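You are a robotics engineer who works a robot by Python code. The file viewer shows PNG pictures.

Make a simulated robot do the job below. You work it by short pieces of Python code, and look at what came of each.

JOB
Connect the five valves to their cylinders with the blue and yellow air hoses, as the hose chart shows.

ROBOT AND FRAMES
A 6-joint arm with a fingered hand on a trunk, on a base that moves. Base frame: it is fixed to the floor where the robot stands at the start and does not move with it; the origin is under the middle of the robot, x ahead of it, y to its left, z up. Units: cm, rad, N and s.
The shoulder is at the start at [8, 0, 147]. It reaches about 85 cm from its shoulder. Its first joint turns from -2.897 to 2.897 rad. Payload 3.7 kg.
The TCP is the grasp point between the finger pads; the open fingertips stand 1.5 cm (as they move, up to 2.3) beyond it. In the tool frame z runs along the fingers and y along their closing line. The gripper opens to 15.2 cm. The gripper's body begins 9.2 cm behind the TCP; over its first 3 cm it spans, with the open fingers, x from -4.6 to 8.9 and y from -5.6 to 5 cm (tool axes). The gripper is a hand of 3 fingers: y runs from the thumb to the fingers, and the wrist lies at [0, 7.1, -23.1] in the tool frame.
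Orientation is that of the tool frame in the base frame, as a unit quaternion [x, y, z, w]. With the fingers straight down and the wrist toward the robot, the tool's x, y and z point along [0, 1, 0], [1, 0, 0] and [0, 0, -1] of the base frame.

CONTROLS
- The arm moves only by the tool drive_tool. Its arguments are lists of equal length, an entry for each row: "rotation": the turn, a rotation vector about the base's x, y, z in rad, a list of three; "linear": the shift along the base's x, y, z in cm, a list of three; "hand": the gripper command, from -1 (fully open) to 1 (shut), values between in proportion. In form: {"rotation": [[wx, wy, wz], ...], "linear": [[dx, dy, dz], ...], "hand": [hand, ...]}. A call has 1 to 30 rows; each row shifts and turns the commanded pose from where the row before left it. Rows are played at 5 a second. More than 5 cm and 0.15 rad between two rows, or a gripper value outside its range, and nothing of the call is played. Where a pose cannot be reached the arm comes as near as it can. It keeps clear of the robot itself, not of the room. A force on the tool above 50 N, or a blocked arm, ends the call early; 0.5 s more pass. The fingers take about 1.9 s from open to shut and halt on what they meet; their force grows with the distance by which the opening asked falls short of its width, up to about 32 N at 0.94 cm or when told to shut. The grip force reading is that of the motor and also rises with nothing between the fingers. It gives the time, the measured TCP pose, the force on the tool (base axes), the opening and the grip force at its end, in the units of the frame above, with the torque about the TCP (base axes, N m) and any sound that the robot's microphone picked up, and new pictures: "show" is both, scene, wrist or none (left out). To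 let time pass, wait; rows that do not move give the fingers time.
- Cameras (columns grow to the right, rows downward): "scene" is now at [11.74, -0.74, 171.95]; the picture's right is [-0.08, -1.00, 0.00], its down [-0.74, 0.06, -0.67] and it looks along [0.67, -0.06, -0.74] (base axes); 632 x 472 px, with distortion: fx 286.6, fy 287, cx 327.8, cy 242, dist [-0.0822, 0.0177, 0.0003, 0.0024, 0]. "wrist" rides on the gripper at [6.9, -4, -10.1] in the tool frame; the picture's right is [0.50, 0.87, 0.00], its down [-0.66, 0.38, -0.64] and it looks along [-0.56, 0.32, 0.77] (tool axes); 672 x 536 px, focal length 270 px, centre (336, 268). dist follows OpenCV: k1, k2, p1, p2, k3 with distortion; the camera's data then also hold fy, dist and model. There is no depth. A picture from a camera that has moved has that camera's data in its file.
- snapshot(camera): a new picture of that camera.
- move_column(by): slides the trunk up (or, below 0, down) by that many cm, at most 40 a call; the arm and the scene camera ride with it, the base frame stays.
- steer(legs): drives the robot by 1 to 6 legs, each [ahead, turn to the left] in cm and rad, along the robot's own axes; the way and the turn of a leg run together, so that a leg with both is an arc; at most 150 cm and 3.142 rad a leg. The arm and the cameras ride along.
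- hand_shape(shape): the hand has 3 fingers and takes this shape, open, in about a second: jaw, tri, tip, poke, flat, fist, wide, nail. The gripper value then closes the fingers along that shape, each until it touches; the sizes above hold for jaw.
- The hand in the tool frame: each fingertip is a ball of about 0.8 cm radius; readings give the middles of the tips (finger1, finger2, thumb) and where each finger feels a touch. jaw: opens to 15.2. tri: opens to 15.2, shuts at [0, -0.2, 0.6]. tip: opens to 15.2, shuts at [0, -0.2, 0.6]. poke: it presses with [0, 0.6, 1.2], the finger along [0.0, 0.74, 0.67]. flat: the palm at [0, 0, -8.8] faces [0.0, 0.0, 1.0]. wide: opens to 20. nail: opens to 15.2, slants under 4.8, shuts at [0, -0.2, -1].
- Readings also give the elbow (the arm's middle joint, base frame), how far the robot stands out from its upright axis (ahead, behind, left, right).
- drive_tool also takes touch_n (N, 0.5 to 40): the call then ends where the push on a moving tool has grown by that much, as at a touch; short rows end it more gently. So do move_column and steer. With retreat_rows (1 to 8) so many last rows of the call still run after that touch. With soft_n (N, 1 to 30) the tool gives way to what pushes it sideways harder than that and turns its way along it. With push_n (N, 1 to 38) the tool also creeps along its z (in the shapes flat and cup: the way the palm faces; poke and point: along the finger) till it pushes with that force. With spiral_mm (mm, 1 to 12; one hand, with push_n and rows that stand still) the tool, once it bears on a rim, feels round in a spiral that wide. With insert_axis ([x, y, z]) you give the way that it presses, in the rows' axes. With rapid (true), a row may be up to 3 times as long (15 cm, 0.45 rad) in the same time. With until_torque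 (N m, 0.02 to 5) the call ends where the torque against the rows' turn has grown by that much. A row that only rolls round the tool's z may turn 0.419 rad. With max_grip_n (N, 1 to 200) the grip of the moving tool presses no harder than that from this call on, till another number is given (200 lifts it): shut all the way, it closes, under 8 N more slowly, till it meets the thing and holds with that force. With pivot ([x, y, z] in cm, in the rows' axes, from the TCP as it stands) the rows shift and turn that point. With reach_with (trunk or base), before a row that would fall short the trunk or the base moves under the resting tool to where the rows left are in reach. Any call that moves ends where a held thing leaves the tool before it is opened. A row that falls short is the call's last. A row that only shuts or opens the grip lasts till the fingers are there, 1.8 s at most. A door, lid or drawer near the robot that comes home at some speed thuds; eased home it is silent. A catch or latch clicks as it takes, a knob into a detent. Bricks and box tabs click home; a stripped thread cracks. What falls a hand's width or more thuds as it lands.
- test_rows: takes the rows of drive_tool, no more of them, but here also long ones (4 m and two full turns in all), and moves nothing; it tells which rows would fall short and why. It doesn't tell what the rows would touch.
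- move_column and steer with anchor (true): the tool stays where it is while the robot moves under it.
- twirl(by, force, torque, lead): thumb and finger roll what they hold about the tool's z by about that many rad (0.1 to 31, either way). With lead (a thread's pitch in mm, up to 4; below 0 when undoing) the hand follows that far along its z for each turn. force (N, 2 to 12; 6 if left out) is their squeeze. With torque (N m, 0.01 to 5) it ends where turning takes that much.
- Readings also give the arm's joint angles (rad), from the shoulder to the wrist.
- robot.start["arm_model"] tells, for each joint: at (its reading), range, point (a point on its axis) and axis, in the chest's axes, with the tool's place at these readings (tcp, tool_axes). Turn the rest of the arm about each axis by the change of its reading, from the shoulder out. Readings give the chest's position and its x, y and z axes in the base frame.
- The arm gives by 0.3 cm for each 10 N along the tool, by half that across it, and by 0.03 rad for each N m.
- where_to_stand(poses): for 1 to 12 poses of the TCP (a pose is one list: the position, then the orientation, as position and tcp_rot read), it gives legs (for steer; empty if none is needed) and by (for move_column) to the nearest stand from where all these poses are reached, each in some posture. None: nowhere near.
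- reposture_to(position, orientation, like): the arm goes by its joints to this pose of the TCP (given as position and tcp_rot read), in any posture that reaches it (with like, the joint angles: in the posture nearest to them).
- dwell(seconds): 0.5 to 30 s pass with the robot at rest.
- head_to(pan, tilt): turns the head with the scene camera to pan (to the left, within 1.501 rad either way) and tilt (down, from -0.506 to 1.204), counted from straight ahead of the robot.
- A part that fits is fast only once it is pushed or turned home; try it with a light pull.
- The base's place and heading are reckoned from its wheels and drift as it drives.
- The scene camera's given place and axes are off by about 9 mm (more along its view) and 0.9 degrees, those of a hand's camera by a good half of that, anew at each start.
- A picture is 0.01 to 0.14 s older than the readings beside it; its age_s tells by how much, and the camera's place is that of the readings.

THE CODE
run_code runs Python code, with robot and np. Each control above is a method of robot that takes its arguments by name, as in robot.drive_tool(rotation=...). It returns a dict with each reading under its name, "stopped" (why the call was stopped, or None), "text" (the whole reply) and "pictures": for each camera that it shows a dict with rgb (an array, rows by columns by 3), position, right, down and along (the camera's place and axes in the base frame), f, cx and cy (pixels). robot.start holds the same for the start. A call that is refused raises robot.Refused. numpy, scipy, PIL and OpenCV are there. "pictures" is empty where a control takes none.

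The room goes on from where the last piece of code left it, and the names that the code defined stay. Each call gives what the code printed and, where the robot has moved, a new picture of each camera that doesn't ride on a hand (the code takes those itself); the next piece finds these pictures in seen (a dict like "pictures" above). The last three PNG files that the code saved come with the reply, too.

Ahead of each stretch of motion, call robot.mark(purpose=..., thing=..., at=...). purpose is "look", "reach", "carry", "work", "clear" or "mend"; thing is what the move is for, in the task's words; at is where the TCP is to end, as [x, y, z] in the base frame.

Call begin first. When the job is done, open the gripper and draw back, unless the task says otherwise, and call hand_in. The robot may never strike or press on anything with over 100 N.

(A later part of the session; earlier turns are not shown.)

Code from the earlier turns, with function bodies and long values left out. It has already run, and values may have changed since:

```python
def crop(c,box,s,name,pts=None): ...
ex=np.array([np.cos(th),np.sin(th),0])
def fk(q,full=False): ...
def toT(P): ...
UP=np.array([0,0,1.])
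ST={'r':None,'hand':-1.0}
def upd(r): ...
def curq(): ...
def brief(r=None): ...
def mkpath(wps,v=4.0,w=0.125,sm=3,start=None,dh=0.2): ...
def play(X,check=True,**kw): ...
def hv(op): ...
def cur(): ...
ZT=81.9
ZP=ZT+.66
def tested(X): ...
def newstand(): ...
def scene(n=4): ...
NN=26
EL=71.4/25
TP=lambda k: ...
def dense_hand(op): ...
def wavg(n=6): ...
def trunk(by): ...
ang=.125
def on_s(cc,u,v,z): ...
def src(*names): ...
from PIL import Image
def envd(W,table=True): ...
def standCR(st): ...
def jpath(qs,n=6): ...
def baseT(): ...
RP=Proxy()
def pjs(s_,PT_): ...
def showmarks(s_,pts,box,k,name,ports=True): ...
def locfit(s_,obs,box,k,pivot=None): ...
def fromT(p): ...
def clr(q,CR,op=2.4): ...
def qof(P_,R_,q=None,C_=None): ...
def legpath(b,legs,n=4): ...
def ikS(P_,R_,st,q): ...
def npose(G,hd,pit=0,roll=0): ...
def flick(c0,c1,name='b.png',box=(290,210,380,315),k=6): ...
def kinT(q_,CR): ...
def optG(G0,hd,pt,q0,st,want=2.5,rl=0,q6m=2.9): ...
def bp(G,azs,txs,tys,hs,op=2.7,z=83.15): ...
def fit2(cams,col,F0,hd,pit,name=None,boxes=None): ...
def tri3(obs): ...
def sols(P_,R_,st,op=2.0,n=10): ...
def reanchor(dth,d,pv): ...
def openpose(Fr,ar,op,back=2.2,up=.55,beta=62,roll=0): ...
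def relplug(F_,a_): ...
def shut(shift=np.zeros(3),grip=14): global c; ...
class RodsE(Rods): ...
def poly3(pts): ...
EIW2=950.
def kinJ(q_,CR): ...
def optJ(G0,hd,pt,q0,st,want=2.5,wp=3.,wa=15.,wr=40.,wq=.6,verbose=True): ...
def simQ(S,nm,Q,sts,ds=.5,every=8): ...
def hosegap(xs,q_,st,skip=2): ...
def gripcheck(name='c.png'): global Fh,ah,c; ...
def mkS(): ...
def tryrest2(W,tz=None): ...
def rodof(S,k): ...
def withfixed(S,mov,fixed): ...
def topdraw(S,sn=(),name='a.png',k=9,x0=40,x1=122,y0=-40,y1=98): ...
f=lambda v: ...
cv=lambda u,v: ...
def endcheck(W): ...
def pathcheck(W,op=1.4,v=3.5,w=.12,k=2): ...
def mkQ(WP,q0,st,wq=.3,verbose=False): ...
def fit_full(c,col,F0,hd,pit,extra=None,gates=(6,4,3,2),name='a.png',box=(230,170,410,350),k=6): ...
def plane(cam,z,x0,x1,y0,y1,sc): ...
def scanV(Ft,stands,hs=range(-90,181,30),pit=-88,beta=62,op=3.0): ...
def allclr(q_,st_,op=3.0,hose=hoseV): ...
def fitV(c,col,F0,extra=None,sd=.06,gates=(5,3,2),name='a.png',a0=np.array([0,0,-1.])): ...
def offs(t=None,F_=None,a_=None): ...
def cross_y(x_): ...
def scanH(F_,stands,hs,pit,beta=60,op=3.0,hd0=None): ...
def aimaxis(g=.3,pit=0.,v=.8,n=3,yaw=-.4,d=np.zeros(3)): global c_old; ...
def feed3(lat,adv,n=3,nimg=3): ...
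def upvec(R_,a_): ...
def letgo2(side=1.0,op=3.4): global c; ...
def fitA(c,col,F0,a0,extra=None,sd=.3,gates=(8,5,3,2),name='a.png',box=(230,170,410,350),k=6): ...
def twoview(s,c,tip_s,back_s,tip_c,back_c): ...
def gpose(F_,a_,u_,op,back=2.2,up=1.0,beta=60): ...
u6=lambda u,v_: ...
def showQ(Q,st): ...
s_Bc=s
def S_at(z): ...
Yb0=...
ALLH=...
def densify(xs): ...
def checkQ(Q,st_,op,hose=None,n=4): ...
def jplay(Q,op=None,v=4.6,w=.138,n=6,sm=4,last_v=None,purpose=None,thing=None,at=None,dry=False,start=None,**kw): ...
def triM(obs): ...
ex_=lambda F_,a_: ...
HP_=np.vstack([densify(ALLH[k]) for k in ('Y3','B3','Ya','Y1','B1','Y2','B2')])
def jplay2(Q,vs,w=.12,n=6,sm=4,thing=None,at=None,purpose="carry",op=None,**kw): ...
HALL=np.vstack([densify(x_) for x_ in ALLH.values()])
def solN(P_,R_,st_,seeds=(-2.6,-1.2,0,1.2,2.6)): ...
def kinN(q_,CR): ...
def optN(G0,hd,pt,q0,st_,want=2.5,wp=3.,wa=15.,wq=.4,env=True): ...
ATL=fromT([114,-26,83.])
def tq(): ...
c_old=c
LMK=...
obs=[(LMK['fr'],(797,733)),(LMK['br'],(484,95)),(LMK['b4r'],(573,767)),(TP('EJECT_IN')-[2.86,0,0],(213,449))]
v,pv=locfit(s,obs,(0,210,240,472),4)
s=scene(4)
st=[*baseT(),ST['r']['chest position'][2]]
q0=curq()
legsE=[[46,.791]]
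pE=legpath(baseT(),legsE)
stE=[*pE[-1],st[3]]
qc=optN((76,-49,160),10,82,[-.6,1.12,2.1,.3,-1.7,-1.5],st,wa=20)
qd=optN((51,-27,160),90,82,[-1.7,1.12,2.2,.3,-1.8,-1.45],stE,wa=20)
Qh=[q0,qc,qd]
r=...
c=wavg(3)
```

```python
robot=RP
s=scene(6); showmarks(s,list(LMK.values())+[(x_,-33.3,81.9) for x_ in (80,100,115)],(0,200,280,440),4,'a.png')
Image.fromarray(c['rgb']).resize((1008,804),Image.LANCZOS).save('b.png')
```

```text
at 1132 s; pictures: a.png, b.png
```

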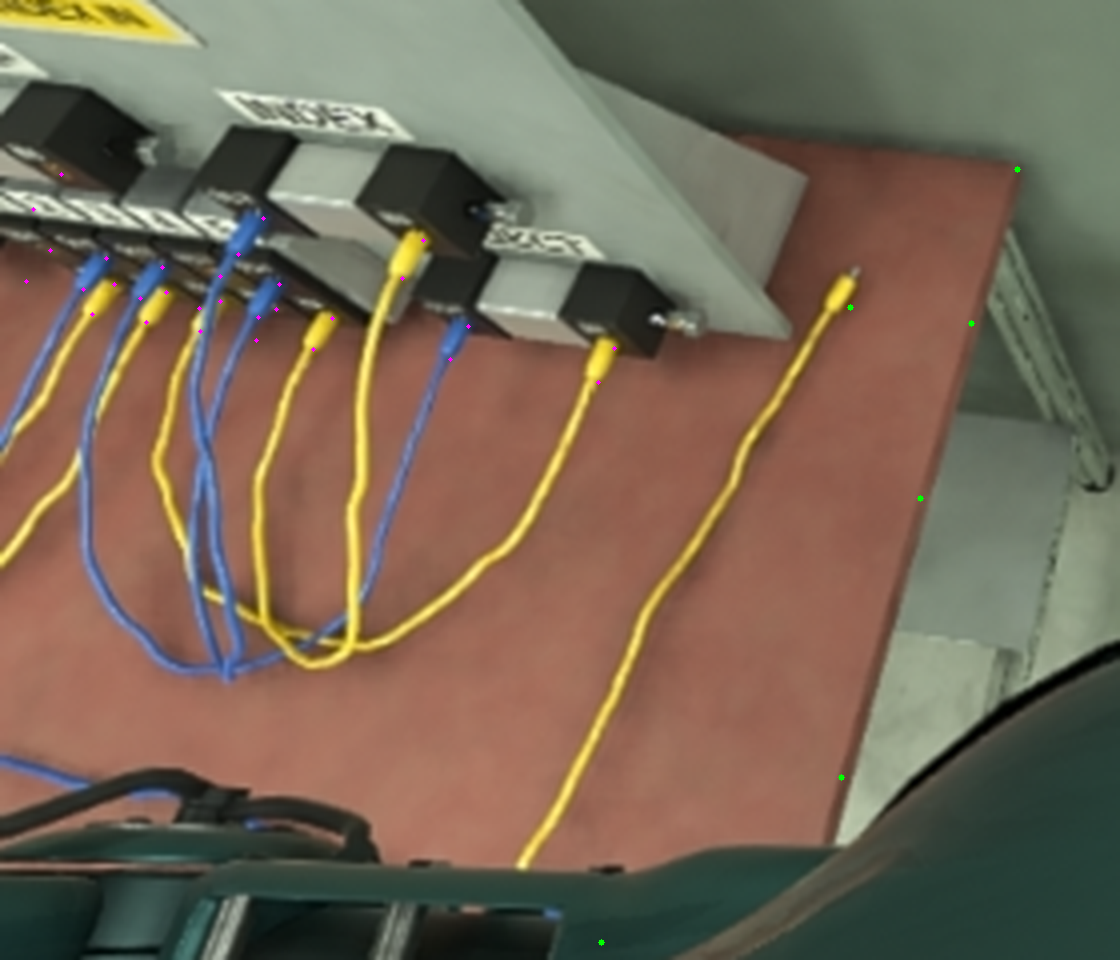

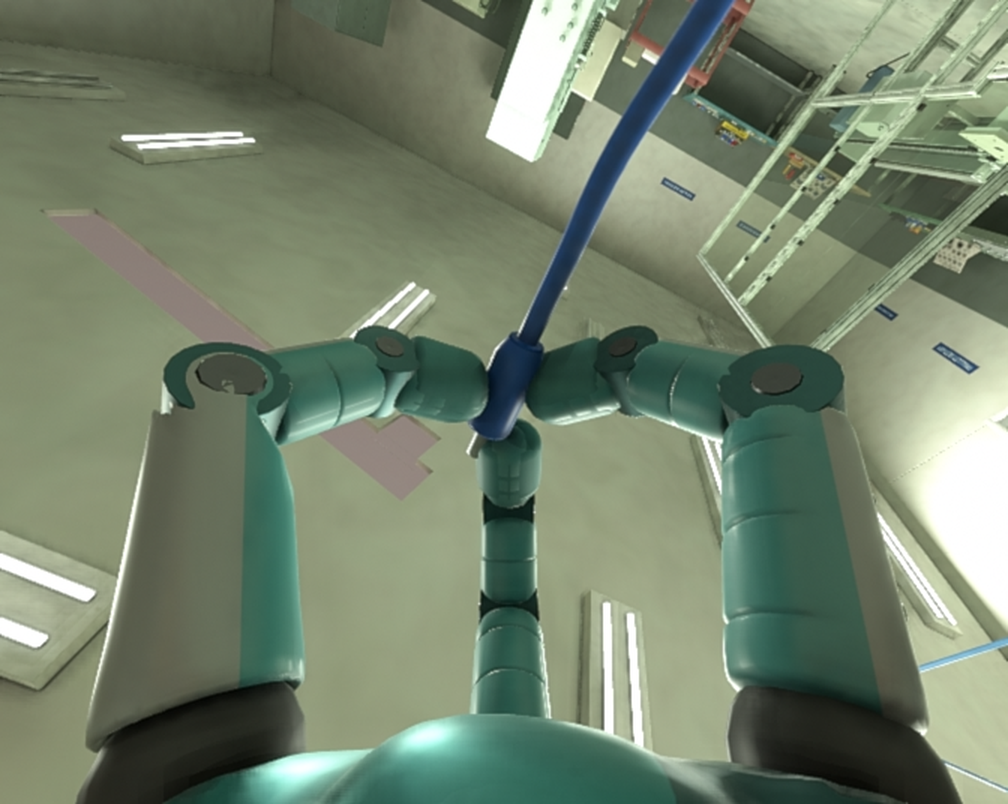

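```python
robot=RP
obs=[(LMK['br'],(1018,161)),(TP('EJECT_IN')-[2.86,0,0],(594,376)),(TP('5IN')-[2.86,0,0],(310,348)),(TP('INDEX_IN')-[2.86,0,0],(397,277)),(TP('EJECT_OUT')-[2.86,0,0],(447,355))]
v,pv=locfit(s,obs,(0,200,280,440),4); reanchor(np.degrees(v[0]),v[1:],pv)
st=[*baseT(),ST['r']['chest position'][2]]; q0=curq(); stE2=[*st[:3],132.]
G,a_,_=kinN(q0,standCR(st)); print(G)
QE=[q0]
for G_,hd,pt in (((53,-24.5,137),80,72),((66,-24,127),50,62),((84,-24.5,115),28,48),((101,-25.5,108),14,36)): QE.append(optN(G_,hd,pt,QE[-1],st,wa=20,wq=.3,wp=1.5))
qf1=optN((109,-26.5,88),6,12,QE[-1],stE2,env=False,wp=.7,wa=8,wq=.1)
Pf,Rf=npose(np.array([114.5,-27.2,83.3]),3,3,-22); print(toT(Rf[:,2]),[q_.round(2) for q_ in solN(Pf,Rf,stE2)])
Pf2,Rf2=npose(np.array([114.5,-27.2,83.3]),3,3,22); print(toT(Rf2[:,2]),[q_.round(2) for q_ in solN(Pf2,Rf2,stE2)])
```

```text
dth -0.49 d [-0.82 -0.1 ] res [-1.5  0.6  0.3  0.4 -0.  -0.1  0.4 -0.9  0.1  0.2]
base [ 65.1  -66.51  -0.28]
[ 49.71 -26.78 160.06]
[-1.56  0.41  2.3   0.71 -1.46 -1.6 ] [ 53. -25. 137.] [80. 70.] z [-0.98  0.18 -0.  ] arm-shelf 29.6
[-1.26  0.06  2.29  0.74 -1.22 -1.68] [ 66. -24. 127.] [53. 62.] z [-0.85  0.52  0.06] arm-shelf 23.1
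[-1.42 -0.07  2.33 -0.5  -1.45 -0.95] [ 84. -25. 115.] [31. 53.] z [ 0.03  0.92 -0.38] hand-cyl 18.8
[-1.26  0.32  1.71 -0.88 -1.84 -0.76] [101. -26. 108.] [15. 44.] z [ 0.56  0.47 -0.69] hand-cyl 6.4
[-0.94  0.6   1.26 -0.5  -1.89 -0.84] [109. -27.  88.] [ 6. 18.] z [ 0.26  0.37 -0.89] hand-board 4.7
[ 0.07 -0.37 -0.93] []
[ 0.03  0.38 -0.93] []
at 1132 s; pictures: none, as the robot has not moved
```

```python
robot=RP
stE2=[*st[:3],128.]
QE=[q0]
for G_,hd,pt in (((55,-24.5,136),75,76),((68,-24,127),50,64),((84,-24.5,114),28,48),((100,-25.5,100),14,30),((110,-26.8,89),6,13)): QE.append(optN(G_,hd,pt,QE[-1],stE2,wa=12,wq=.4,wp=1.5))
Pf,Rf=npose(np.array([114.5,-27.2,83.4]),3,3,20); qf=solN(Pf,Rf,stE2); print(toT(Rf[:,2]),qf); QE.append(qf[0])
hp=dense_hand(1.8); print('lowest hand pt',(toT(Pf+hp[:,:3]@Rf.T)[:,2]-hp[:,3]).min().round(2),clr(qf[0],standCR(stE2),3.2))
def simN(S,nm,Q,sts,ds=.5):
    sn=[]
    for i in range(len(Q)-1):
        A_=kinN(Q[i],standCR(sts[i])); B_=kinN(Q[i+1],standCR(sts[i+1])); n=int(max(np.linalg.norm(A_[0]-B_[0])/ds,np.abs(Q[i+1]-Q[i]).max()/.025,1))+1; ld=[]
        for t in np.linspace(0,1,n+1)[1:]:
            G,a_,_=kinN(Q[i]*(1-t)+Q[i+1]*t,standCR(np.array(sts[i])*(1-t)+np.array(sts[i+1])*t)); S.clamp(nm,G+1.1*a_,a_); S.step(); ld.append(S.load(nm))
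        F2,a2=S.pose(nm[:2]+('R' if nm[2]=='L' else 'L')); print(i+1,G.round(0),ang(a_).round(0),'load',np.array(ld)[np.abs(ld).argmax(0),range(5)].round(0),'tail',F2.round(1),ang(a2).round(0)); sn.append(S.rod(nm[:2]).copy())
    return sn
G,a_,_=kinN(q0,standCR(stE2)); x0=G+1.1*a_-np.outer(np.arange(NN)*EL,a_*.3+np.array([0,0,.7]))
S42=RodsE({'Bc':x0,'B4':ALLH['B4'],'Yb':Yb0},fixed=('B4','Yb'),eiw=EIW2); S42.clamp('BcL',G+1.1*a_,a_)
for i in range(40): S42.step()
sn=simN(S42,'BcL',QE,[stE2]*len(QE)); topdraw(S42,sn)
```

```text
[-1.57  0.97  2.4   0.57 -1.92 -1.27] [ 55. -24. 136.] [71. 76.] z [-0.94  0.34 -0.01] arm-shelf 24.3
[-1.19  0.64  2.48  0.77 -1.78 -1.19] [ 68. -24. 127.] [51. 64.] z [-0.85  0.52  0.07] arm-table 18.9
[-0.83  0.25  2.37  0.76 -1.55 -1.28] [ 84. -24. 114.] [28. 48.] z [-0.57  0.82  0.11] arm-shelf 12.6
[-0.66  0.2   2.08  0.43 -1.52 -1.18] [100. -25. 100.] [12. 31.] z [-0.13  0.98 -0.15] hand-cyl 7.1
[-0.57  0.35  1.6   0.32 -1.5  -1.1 ] [110. -27.  89.] [ 4. 14.] z [ 0.02  0.93 -0.36] hand-board 5.1
[ 0.03  0.34 -0.94] [array([-0.77,  0.96,  0.57, -0.3 , -1.72, -0.86])]
lowest hand pt 80.61 {'arm-board': np.float64(4.751743579591652), 'arm-gusset': np.float64(8.905528741021335), 'arm-wall': np.float64(13.493189896828426), 'arm-cyl': np.float64(7.548291071780806), 'arm-shelf': np.float64(21.186036768135885), 'arm-table': np.float64(14.326793119705044), 'hand-board': np.float64(5.424529112072448), 'hand-gusset': np.float64(9.262640301284), 'hand-wall': np.float64(11.759806389020076), 'hand-cyl': np.float64(8.115684341592305), 'hand-shelf': np.float64(35.675649789113955), 'cam-table': np.float64(7.067641761744312)}
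1 [ 55. -24. 136.] [71. 76.] load [-82.   1. -19.  69.  -4.] tail [ 53.6 -25.9  65.5] [-164.  -89.]
2 [ 68. -24. 127.] [51. 64.] load [-80.   6. -31. 116. -25.] tail [ 60.5 -25.1  57.1] [168. -89.]
3 [ 84. -24. 114.] [28. 48.] load [-73.  13. -31. 115. -63.] tail [ 58.7 -25.1  51.1] [177. -89.]
4 [100. -25. 100.] [12. 31.] load [-94.  20. -27.  82. -81.] tail [ 56.1 -25.1  55.2] [179. -87.]
5 [110. -27.  89.] [ 4. 14.] load [-91.  18. -22.  40. -70.] tail [ 53.4 -25.2  63.2] [178. -79.]
6 [114. -27.  83.] [3. 3.] load [-74.  35.  72. -88. -57.] tail [ 53.1 -25.5  67.5] [180. -70.]
at 1132 s; pictures: a.png
```

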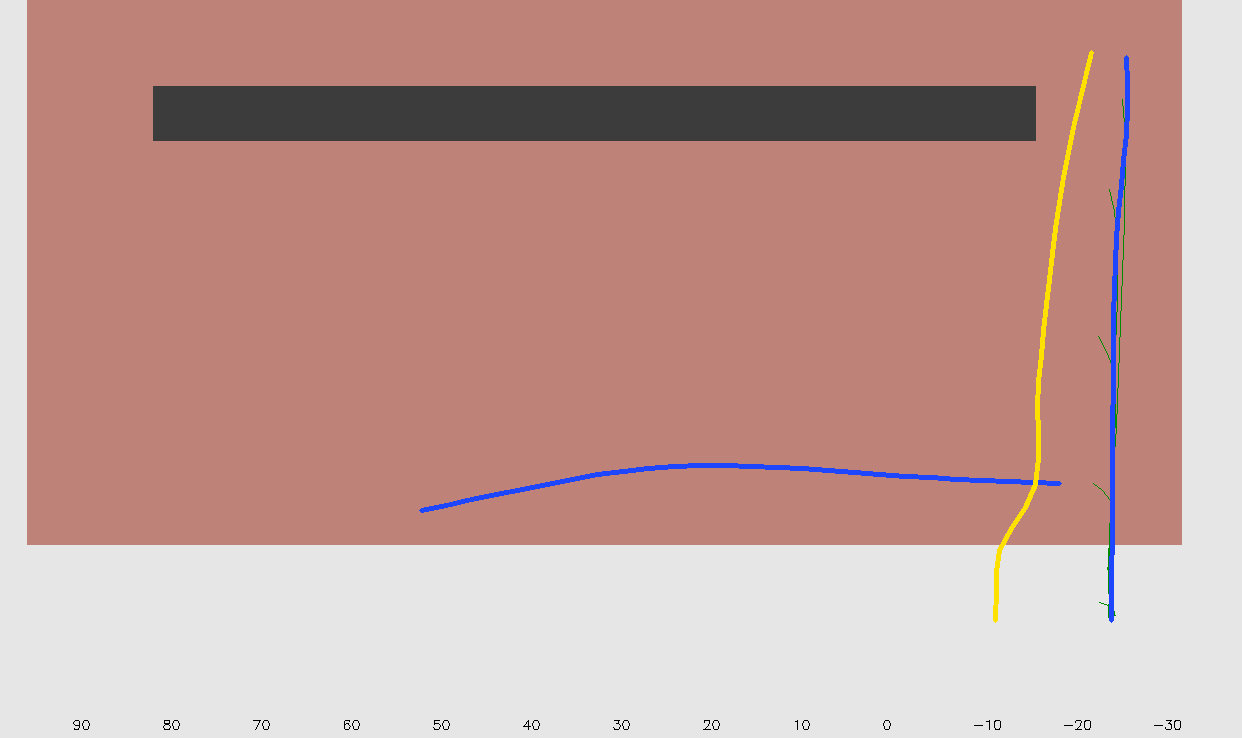

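```python
robot=RP
QE2=QE[:3]
for G_,hd,pt,ro in (((85,-24.7,114),30,48,85),((100,-25.5,101),14,30,55),((110,-26.8,89.5),6,13,32),((114.7,-27.2,83.6),3,3,20)):
    P_,R_=npose(np.array(G_,float),hd,pt,ro); o=ikS(P_,R_,stE2,QE2[-1]); print(o[0].round(2),o[1:],toT(R_[:,2]).round(2)); QE2.append(o[0])
for i in range(len(QE2)-1):
    for t in (.5,1):
        q_=QE2[i]*(1-t)+QE2[i+1]*t; G,a_,z_=kinN(q_,standCR(stE2)); cl_=clr(q_,standCR(stE2),1.8); k=min(cl_,key=cl_.get); print(G.round(1),ang(a_).round(0),z_.round(2),k,round(cl_[k],1))
robot.mark(purpose="mend",thing="the fallen blue hose, back onto the table",at=Pf.tolist())
r=trunk(128-st[3]); tq(); st=[*baseT(),ST['r']['chest position'][2]]
```

```text
[-0.88  0.32  2.5   0.51 -1.78 -1.18] (np.float64(0.0), 'arm-shelf', np.float64(14.0)) [-0.44  0.9  -0.06]
[-0.89  0.37  2.18 -0.09 -1.98 -1.06] (np.float64(0.0), 'hand-cyl', np.float64(6.6)) [ 0.08  0.86 -0.5 ]
[-0.82  0.61  1.47 -0.28 -1.98 -0.97] (np.float64(0.0), 'hand-board', np.float64(5.0)) [ 0.13  0.55 -0.83]
[-0.77  0.97  0.56 -0.3  -1.72 -0.86] (np.float64(0.0), 'arm-board', np.float64(4.8)) [ 0.03  0.34 -0.94]
[ 52.3 -25.5 138.3] [76. 80.] [-0.96  0.28 -0.01] arm-shelf 24.4
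[ 55.  -24.5 136. ] [71. 76.] [-0.94  0.34 -0.01] arm-shelf 24.3
[ 61.6 -23.3 131.1] [61. 71.] [-0.9   0.43  0.02] arm-table 21.4
[ 67.9 -23.9 126.9] [51. 64.] [-0.85  0.52  0.07] arm-table 18.9
[ 76.7 -22.8 120.7] [40. 56.] [-0.67  0.74  0.02] arm-table 18.9
[ 85.  -24.7 114. ] [30. 48.] [-0.44  0.9  -0.06] arm-shelf 14.0
[ 93.1 -23.6 107.4] [23. 38.] [-0.18  0.95 -0.27] hand-cyl 10.4
[100.  -25.5 101. ] [14. 30.] [ 0.08  0.86 -0.5 ] hand-cyl 6.7
[105.8 -25.1  94.9] [10. 21.] [ 0.13  0.73 -0.67] hand-board 4.9
[110.  -26.8  89.5] [ 6. 13.] [ 0.13  0.55 -0.83] hand-board 5.0
[113.4 -26.   86.1] [5. 8.] [ 0.09  0.45 -0.89] hand-board 4.5
[114.7 -27.2  83.6] [3. 3.] [ 0.03  0.34 -0.94] arm-board 4.8
t 1135.2 stop None P [41.045, -37.569, 140.8] F [0.4, 0.01, -1.0] w 1.67 ff 7.2 q [-1.703, 1.094, 0.0, 2.339, 0.56, -1.894, -1.34] chest z 128.27
   fingertips [[1.26, 0.73, -1.1], [-1.36, 0.74, -1.09], [-0.05, -1.67, -1.0]]
   touch [[1.15, 0.09, -0.72], [-0.98, 0.29, -1.17], [0.14, -1.05, -1.0]]
rad [1.46 1.55 1.67] dir [[-0.11, -0.64, 0.38], [0.38, -0.45, -0.08], [0.19, 0.62, 0.0]] ff 7.2
at 1135 s; pictures: scene
```

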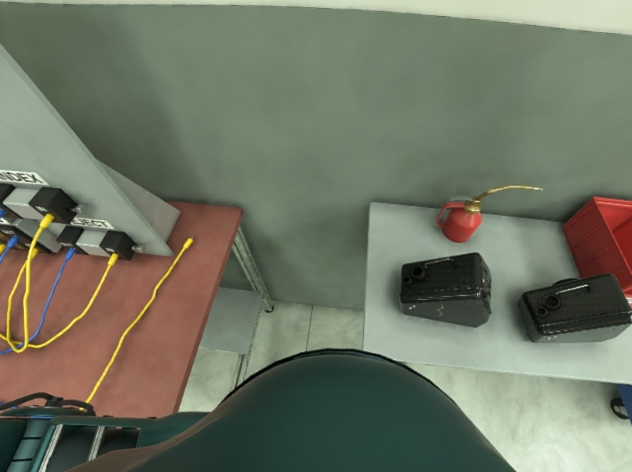

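```python
robot=RP
QE2=[curq()]+QE[1:3]
for G_,hd,pt,ro in (((85,-24.7,114),30,48,92),((100,-25.7,101),14,30,64),((110,-27,89.5),6,13,40),((114.7,-27.4,83.7),3,3,21)):
    P_,R_=npose(np.array(G_,float),hd,pt,ro); o=ikS(P_,R_,st,QE2[-1]); print(o[0].round(2),o[1:]); QE2.append(o[0])
r=jplay2(QE2,[3,3.5,3.5,3.2,2.6,1.3],w=.12,purpose="mend",thing="the fallen blue hose, back onto the table",at=Pf); tq()
s=scene(4); c=wavg(2); crop(s,(0,180,300,472),4,'a.png'); Image.fromarray(c['rgb']).resize((1008,804),Image.LANCZOS).save('b.png')
```

```text
[-0.83  0.28  2.41  0.67 -1.65 -1.25] (np.float64(0.0), 'arm-shelf', np.float64(13.1))
[-0.79  0.3   2.18  0.12 -1.83 -1.07] (np.float64(0.0), 'hand-cyl', np.float64(6.9))
[-0.76  0.54  1.55 -0.14 -1.9  -0.98] (np.float64(0.0), 'hand-board', np.float64(5.1))
[-0.76  0.94  0.62 -0.29 -1.73 -0.88] (np.float64(0.0), 'arm-board', np.float64(5.4))
rows 36
t 1143.6 stop None P [105.562, -51.782, 83.06] F [-0.9, 0.19, -0.8] w 1.68 ff 7.9 q [-0.763, 0.934, 0.0, 0.634, -0.284, -1.74, -0.885] chest z 128.26
   fingertips [[1.28, 0.76, -1.19], [-1.15, 0.68, -1.0], [-0.05, -1.67, -1.0]]
   touch [[1.05, 0.11, -0.64], [-1.22, 0.22, -0.98], [0.12, -1.16, -1.01]]
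   joints allow a turn about the tool's z of [0.175, -2.094]
rad [1.49 1.34 1.67] dir [[-0.23, -0.65, 0.55], [-0.07, -0.46, 0.02], [0.17, 0.51, -0.01]] ff 7.9
at 1144 s; pictures: scene, a.png, b.png
```

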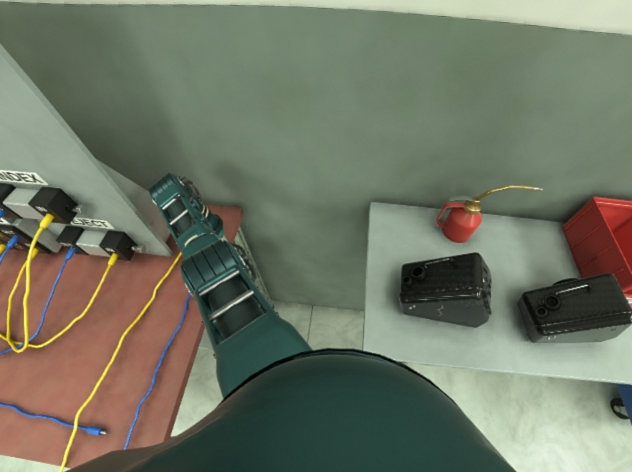

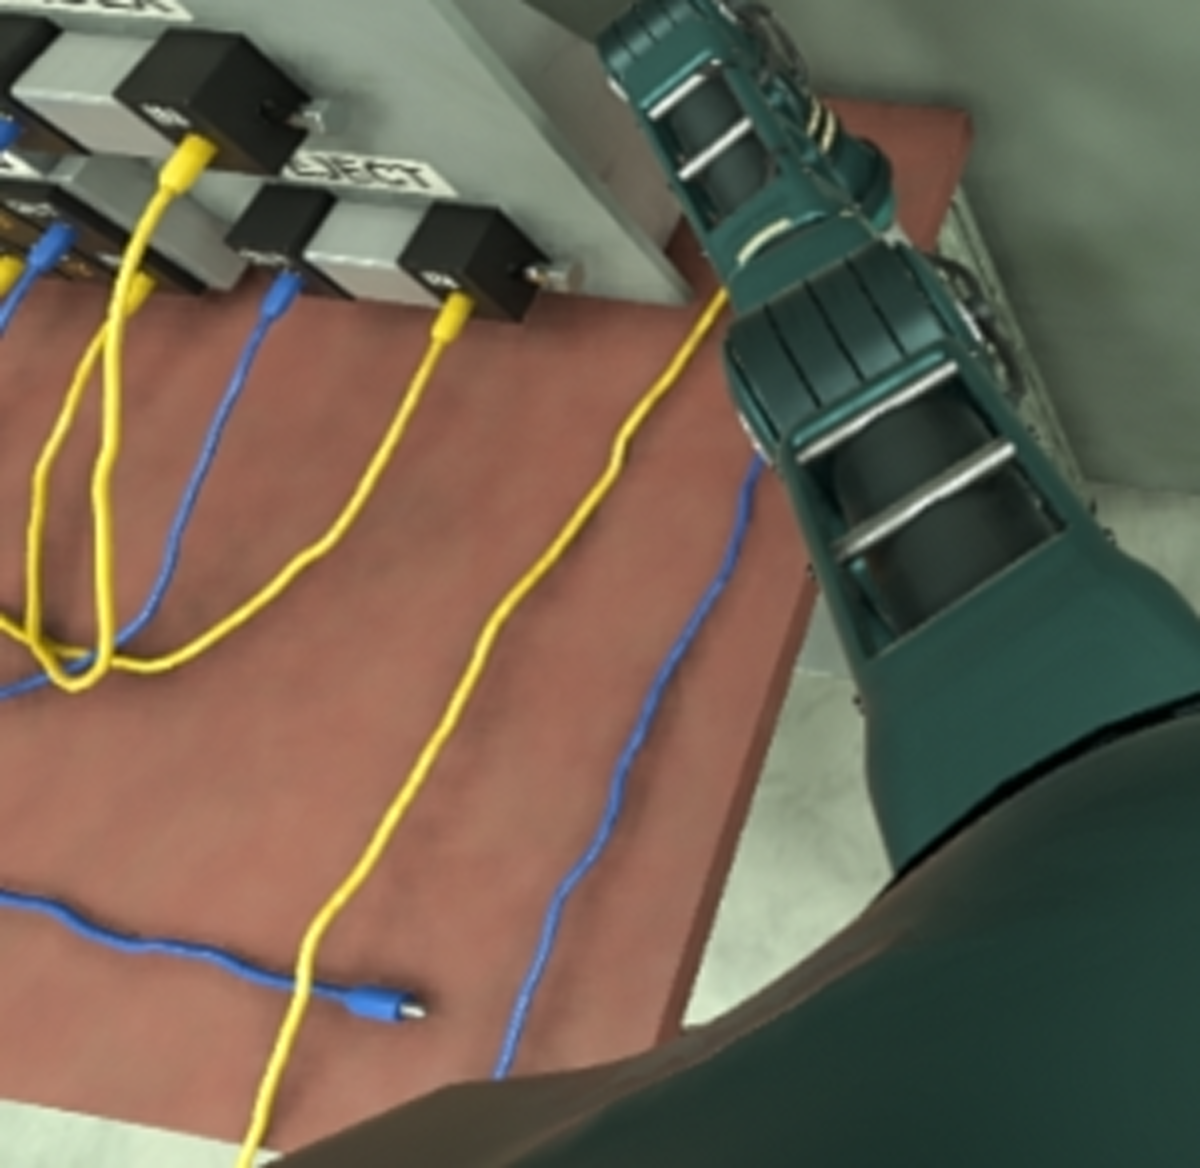

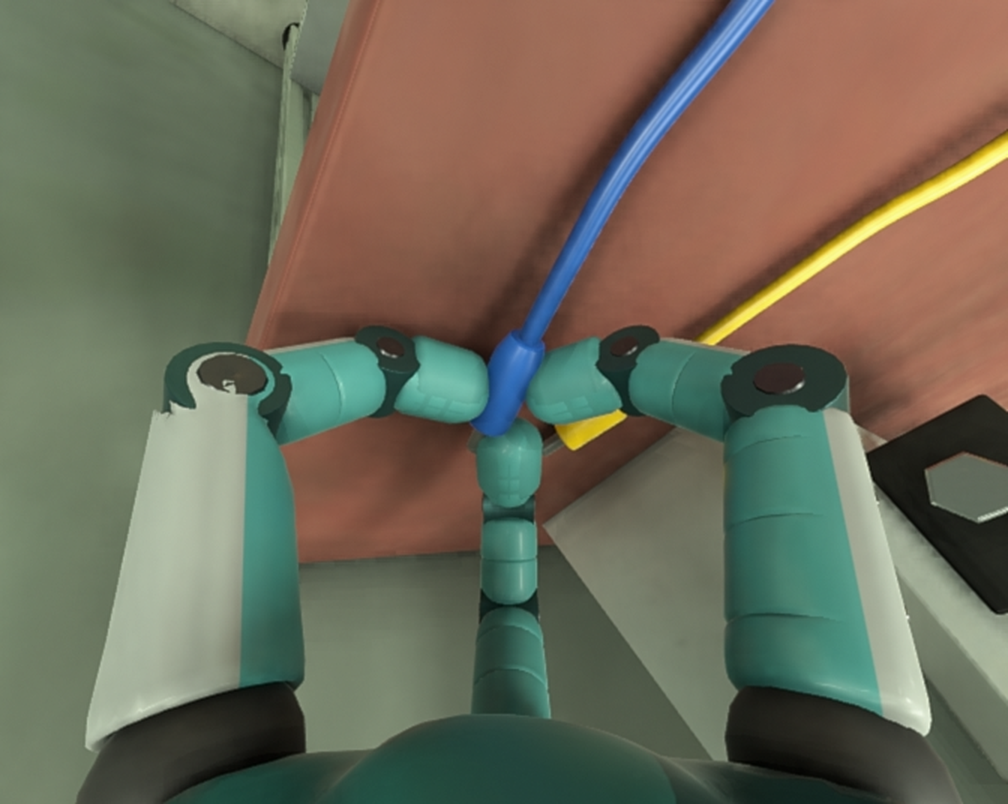

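```python
robot=RP
P,R=cur(); q0=curq()
robot.mark(purpose="clear",thing="the blue hose, laid on the table",at=fromT([97,-27,106.]).tolist())
r=upd(robot.drive_tool(rotation=[[0,0,0]]*2,linear=[[0,0,0]]*2,hand=[hv(3.1)]*2)); ST['hand']=hv(3.1); brief()
q1=qof(P-1.5*R[:,2]+2.5*UP-1.0*ex,R); q2=np.array([-.8,.75,1.35,-.15,-1.85,-.8]); q3=np.array([-.85,.5,2.2,.1,-1.88,-.3])
checkQ([q1,q2,q3],st,3.1,HP_)
ps=jpath([q1,q2,q3],6); X=mkpath([(P-1.5*R[:,2]+2.5*UP-1.0*ex,R,None,1.2)]+[(P_,R_,None,4.) for P_,R_ in ps],w=.135,sm=3)
r=play(tested(X)); brief()
s=scene(4); crop(s,(0,180,300,472),4,'a.png');
```

```text
t 1145.5 stop None P [105.582, -51.802, 83.1] F [0.5, 0.11, 1.1] w 3.0 ff 0.1 q [-0.763, 0.934, 0.0, 0.632, -0.286, -1.74, -0.885] chest z 128.27
   mean force [-0.17, 0.33, 0.25]
   fingertips [[1.98, 1.18, -0.98], [-1.99, 1.14, -1.01], [-0.02, -2.4, -1.0]]
   touch [None, None, [0.0, -4.89, -0.87]]
   joints allow a turn about the tool's z of [0.175, -2.094]
[-0.8   0.75  1.35 -0.15 -1.85 -0.8 ] [113. -21.  96.] [ 1. 15.] -51 armT,handT,hand-hose,arm-hose,env [19.9  4.2 12.8 24.6 -1. ] hand-board
[-0.85  0.5   2.2   0.1  -1.88 -0.3 ] [105. -22. 113.] [-21.  12.] -9 armT,handT,hand-hose,arm-hose,env [20.3 14.8 14.3 25.9 -1.2] hand-board
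t 1149.4 stop None P [98.52, -44.875, 113.59] F [1.1, 0.32, 0.6] w 3.1 ff 0.0 q [-0.855, 0.501, 0.0, 2.201, 0.096, -1.881, -0.291] chest z 128.26
   fingertips [[2.11, 1.17, -1.0], [-2.09, 1.25, -0.98], [-0.02, -2.4, -1.0]]
   joints allow a turn about the tool's z of [3.491, -2.443]
at 1149 s; pictures: scene, a.png
```

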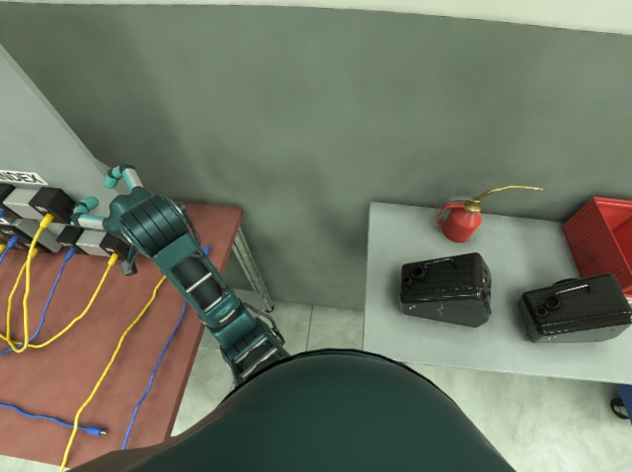

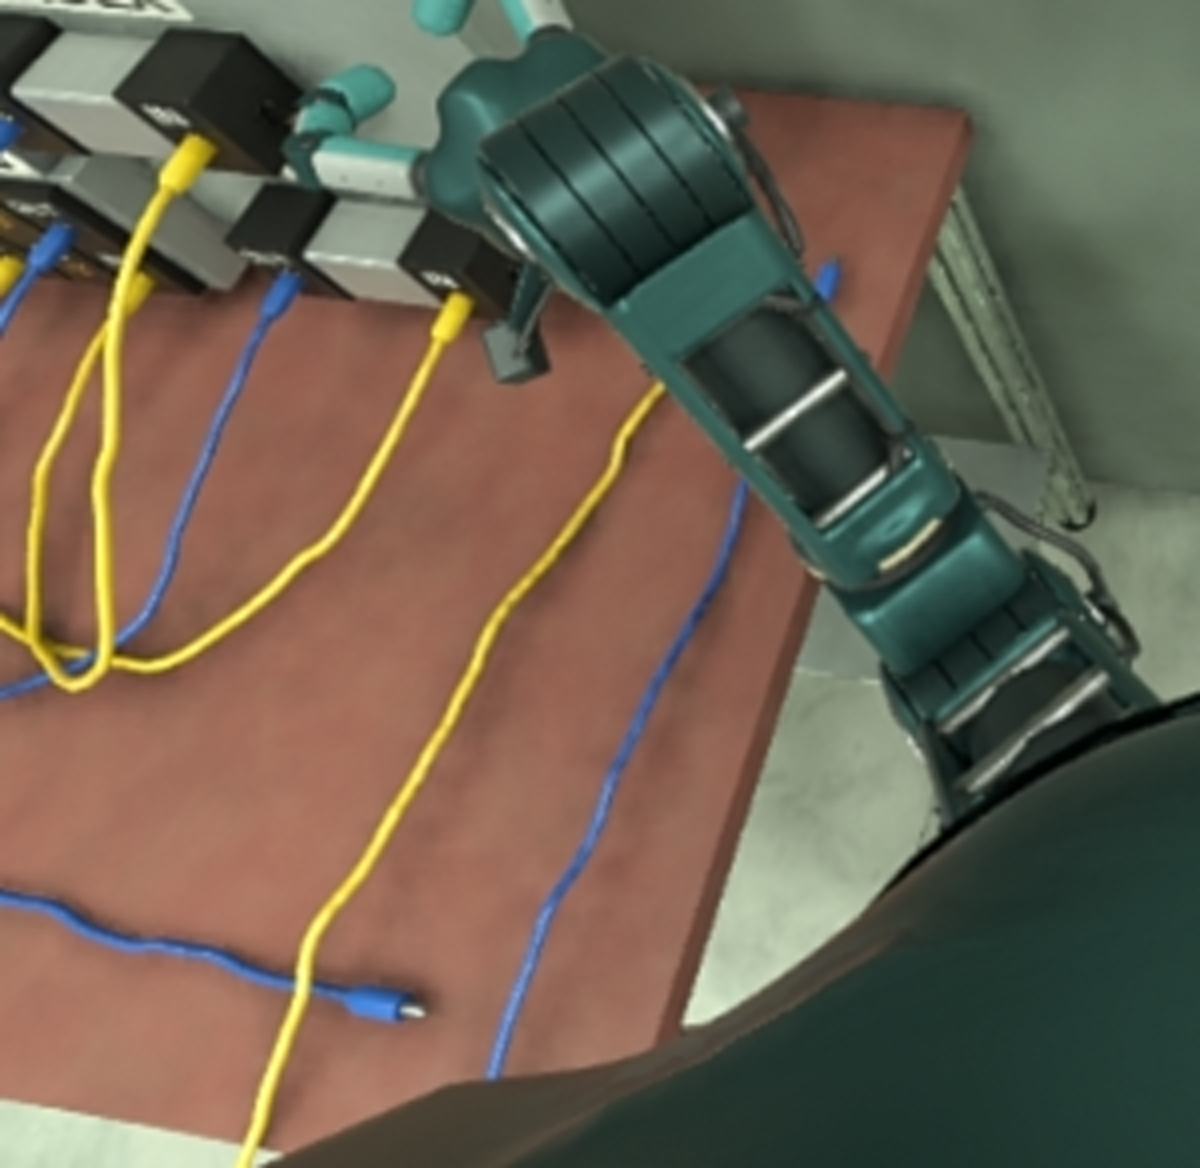

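```python
robot=RP
q0=curq(); print({k:round(float(v),1) for k,v in clr(q0,standCR(st),3.1).items()})
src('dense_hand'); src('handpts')
for q_ in [q1*(1-t)+q2*t for t in (.5,.75,1)]+[q2*(1-t)+q3*t for t in (.2,.4,.6,.8)]:
    CR=standCR(st); P_,Rt=fk(q_); hp=dense_hand(3.1)[:-2]; Wh=toT(CR[0]+(P_+hp[:,:3]@Rt.T)@CR[1].T); d=envd(Wh,False)['board']-hp[:,3]; i=d.argmin(); print(d.min().round(1),hp[i].round(1),Wh[i].round(1))
legsB=[[-20,0],[-39.3,-1.566],[-62.5,0],[0,1.613],[22,0]]
pB=legpath(baseT(),legsB); print(pB[3::4].round(1))
o=[]
for p_ in pB:
    cl_=clr(q0,standCR([*p_,st[3]]),3.1); k=min(cl_,key=cl_.get); o.append((k,round(float(cl_[k]),1),float(allclr(q0,[*p_,st[3]],3.1,HALL)[2])))
print(o)
c=wavg(2); Image.fromarray(c['rgb']).resize((1008,804),Image.LANCZOS).save('b.png')
```

```text
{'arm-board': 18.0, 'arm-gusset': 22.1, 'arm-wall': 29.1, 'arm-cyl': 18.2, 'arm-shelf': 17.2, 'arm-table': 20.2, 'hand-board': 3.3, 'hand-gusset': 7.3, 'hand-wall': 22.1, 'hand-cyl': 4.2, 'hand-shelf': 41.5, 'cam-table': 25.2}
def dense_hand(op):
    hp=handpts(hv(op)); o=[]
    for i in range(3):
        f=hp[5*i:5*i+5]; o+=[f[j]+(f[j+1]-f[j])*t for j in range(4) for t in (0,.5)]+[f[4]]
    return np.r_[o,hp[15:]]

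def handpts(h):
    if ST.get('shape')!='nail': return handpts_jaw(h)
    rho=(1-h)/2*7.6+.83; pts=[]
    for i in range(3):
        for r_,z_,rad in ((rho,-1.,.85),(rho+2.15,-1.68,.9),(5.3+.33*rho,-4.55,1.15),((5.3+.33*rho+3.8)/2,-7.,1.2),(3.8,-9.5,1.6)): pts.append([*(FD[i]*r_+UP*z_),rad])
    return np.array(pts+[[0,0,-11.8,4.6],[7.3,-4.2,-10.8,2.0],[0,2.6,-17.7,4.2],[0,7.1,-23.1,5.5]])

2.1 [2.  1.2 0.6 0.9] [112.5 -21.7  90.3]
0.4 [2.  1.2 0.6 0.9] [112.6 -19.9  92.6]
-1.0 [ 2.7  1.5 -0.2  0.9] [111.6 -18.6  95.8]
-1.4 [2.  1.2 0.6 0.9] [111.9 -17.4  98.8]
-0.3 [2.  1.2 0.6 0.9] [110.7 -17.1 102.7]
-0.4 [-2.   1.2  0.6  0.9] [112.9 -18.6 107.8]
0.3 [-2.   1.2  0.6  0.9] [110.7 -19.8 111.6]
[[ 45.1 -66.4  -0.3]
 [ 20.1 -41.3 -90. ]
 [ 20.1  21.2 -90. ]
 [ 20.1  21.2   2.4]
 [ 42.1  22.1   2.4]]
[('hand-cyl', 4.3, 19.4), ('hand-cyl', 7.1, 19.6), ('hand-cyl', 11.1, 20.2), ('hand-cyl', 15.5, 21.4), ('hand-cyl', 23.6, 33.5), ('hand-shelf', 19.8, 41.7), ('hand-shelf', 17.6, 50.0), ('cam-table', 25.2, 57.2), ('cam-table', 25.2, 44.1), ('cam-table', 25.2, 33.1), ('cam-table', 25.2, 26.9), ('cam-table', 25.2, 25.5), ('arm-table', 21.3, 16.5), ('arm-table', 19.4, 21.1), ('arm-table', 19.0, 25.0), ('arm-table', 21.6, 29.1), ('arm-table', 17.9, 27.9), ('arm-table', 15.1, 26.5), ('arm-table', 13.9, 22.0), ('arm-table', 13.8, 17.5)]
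at 1149 s; pictures: b.png
```

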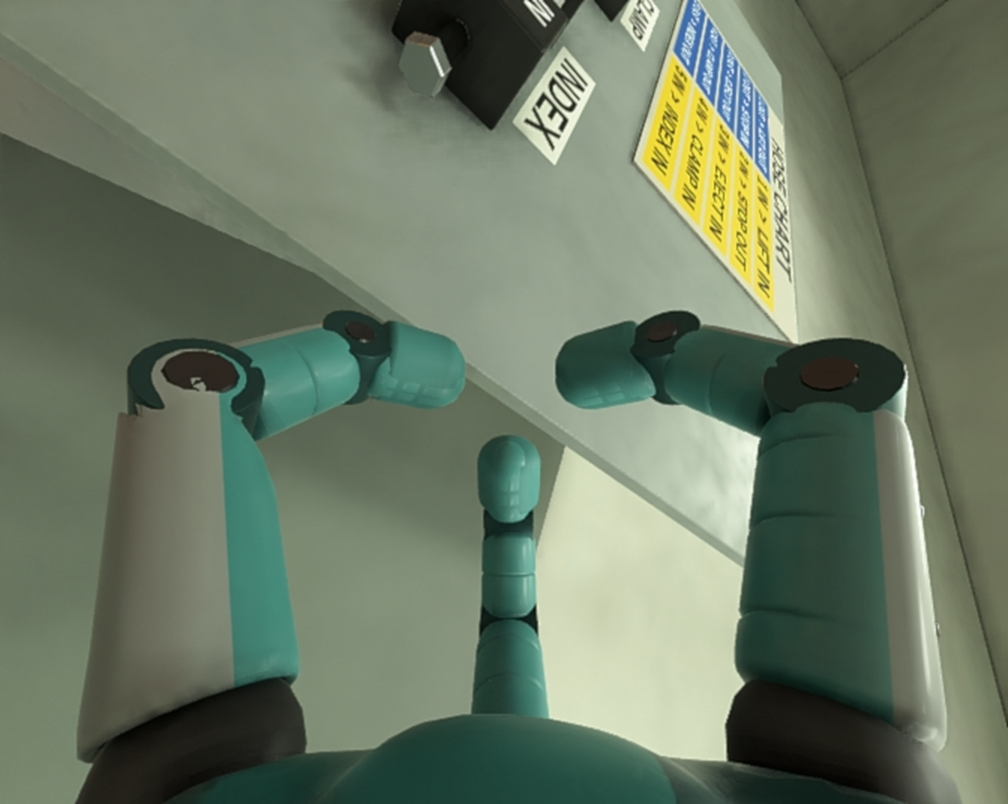

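```python
robot=RP
robot.mark(purpose="reach",thing="the yellow hose's plug (valve 4 IN)",at=fromT([53,-14.3,71.]).tolist())
r=upd(robot.steer(legs=[[-20,0],[-39.3,-1.566],[-62,0],[0,1.613]])); newstand(); brief(); print(baseT())
s=scene(6); showmarks(s,list(LMK.values())+[(61.5,94.8,81.9)],(30,90,600,400),2,'a.png')
```

```text
t 1162.1 stop None P [71.676, 53.876, 113.44] F [-0.21, 0.4, -0.3] w 3.1 ff 0.0 q [-0.857, 0.499, 0.0, 2.201, 0.096, -1.878, -0.291] chest z 128.22
   fingertips [[2.11, 1.17, -1.0], [-2.09, 1.25, -0.98], [-0.02, -2.4, -1.0]]
   cut short leg 2
[19.84 21.04  3.9 ]
at 1162 s; pictures: scene, a.png
```

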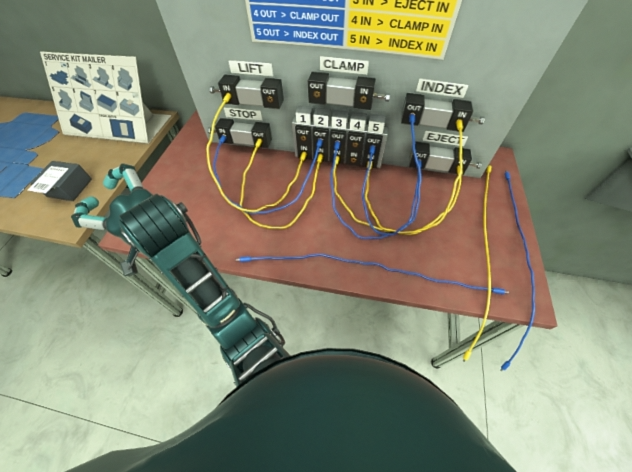

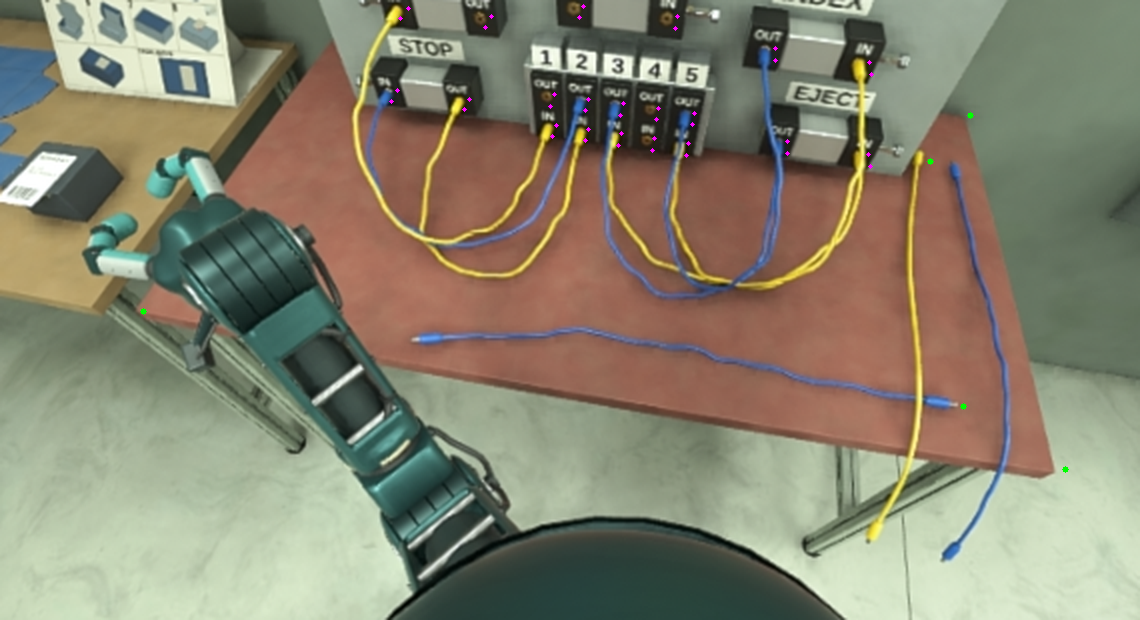

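```python
robot=RP
showmarks(s,[],(200,60,480,190),5,'a.png',ports=False)
```

```text
at 1162 s; pictures: a.png
```

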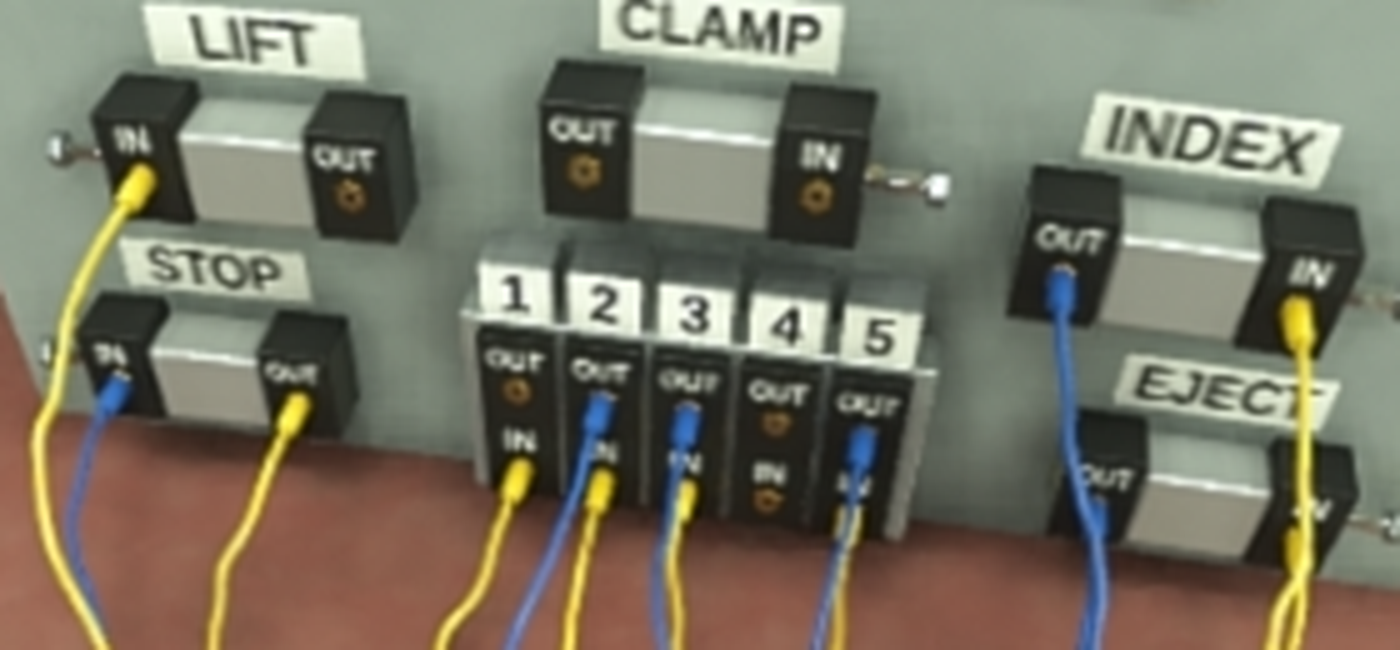

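```python
robot=RP
obs=[(TP('LIFT_OUT'),(350,196)),(TP('CLAMP_OUT'),(584,171)),(TP('CLAMP_IN'),(816,196)),(TP('1OUT'),(517,391)),(TP('4OUT'),(776,423)),(TP('4IN'),(767,500)),(LMK['fr'],((30+1052/2-200)*5,(90+472/2-60)*5)),(LMK['b4r'],((30+953/2-200)*5,(90+404/2-60)*5))]
v,pv=locfit(s,obs,(200,60,480,190),5); reanchor(np.degrees(v[0]),v[1:],pv)
s_mouth=scene(8); b=baseT(); L_=42.2-b[0]; print(legpath(b,[[L_,0]])[-1])
assert abs(b[1]+L_*np.sin(np.radians(b[2]))-21.8)<2.5 and 19<L_<25
r=upd(robot.steer(legs=[[float(L_),0]])); newstand(); brief(); print(baseT())
s=scene(8); showmarks(s,[],(170,100,500,240),4,'a.png'); crop(s_mouth,(440,320,540,390),10,'b.png');
```

```text
dth -0.08 d [ 0.59 -1.21] res [ 0.4 -0.5 -0.3 -0.7  0.1 -0.4 -0.9 -0.3 -0.6 -0.1 -0.5 -0.3  2.  -0.2  0.3  2.1]
base [20.42 19.83  3.82]
[42.15 21.28  3.82]
t 1164.4 stop None P [93.421, 48.668, 113.62] F [-0.3, 0.2, -0.2] w 3.1 ff 0.0 q [-0.857, 0.499, 0.0, 2.201, 0.096, -1.878, -0.291] chest z 128.22
   fingertips [[2.11, 1.17, -1.0], [-2.09, 1.25, -0.98], [-0.02, -2.4, -1.0]]
[42.29 20.77  3.48]
at 1164 s; pictures: scene, a.png, b.png
```

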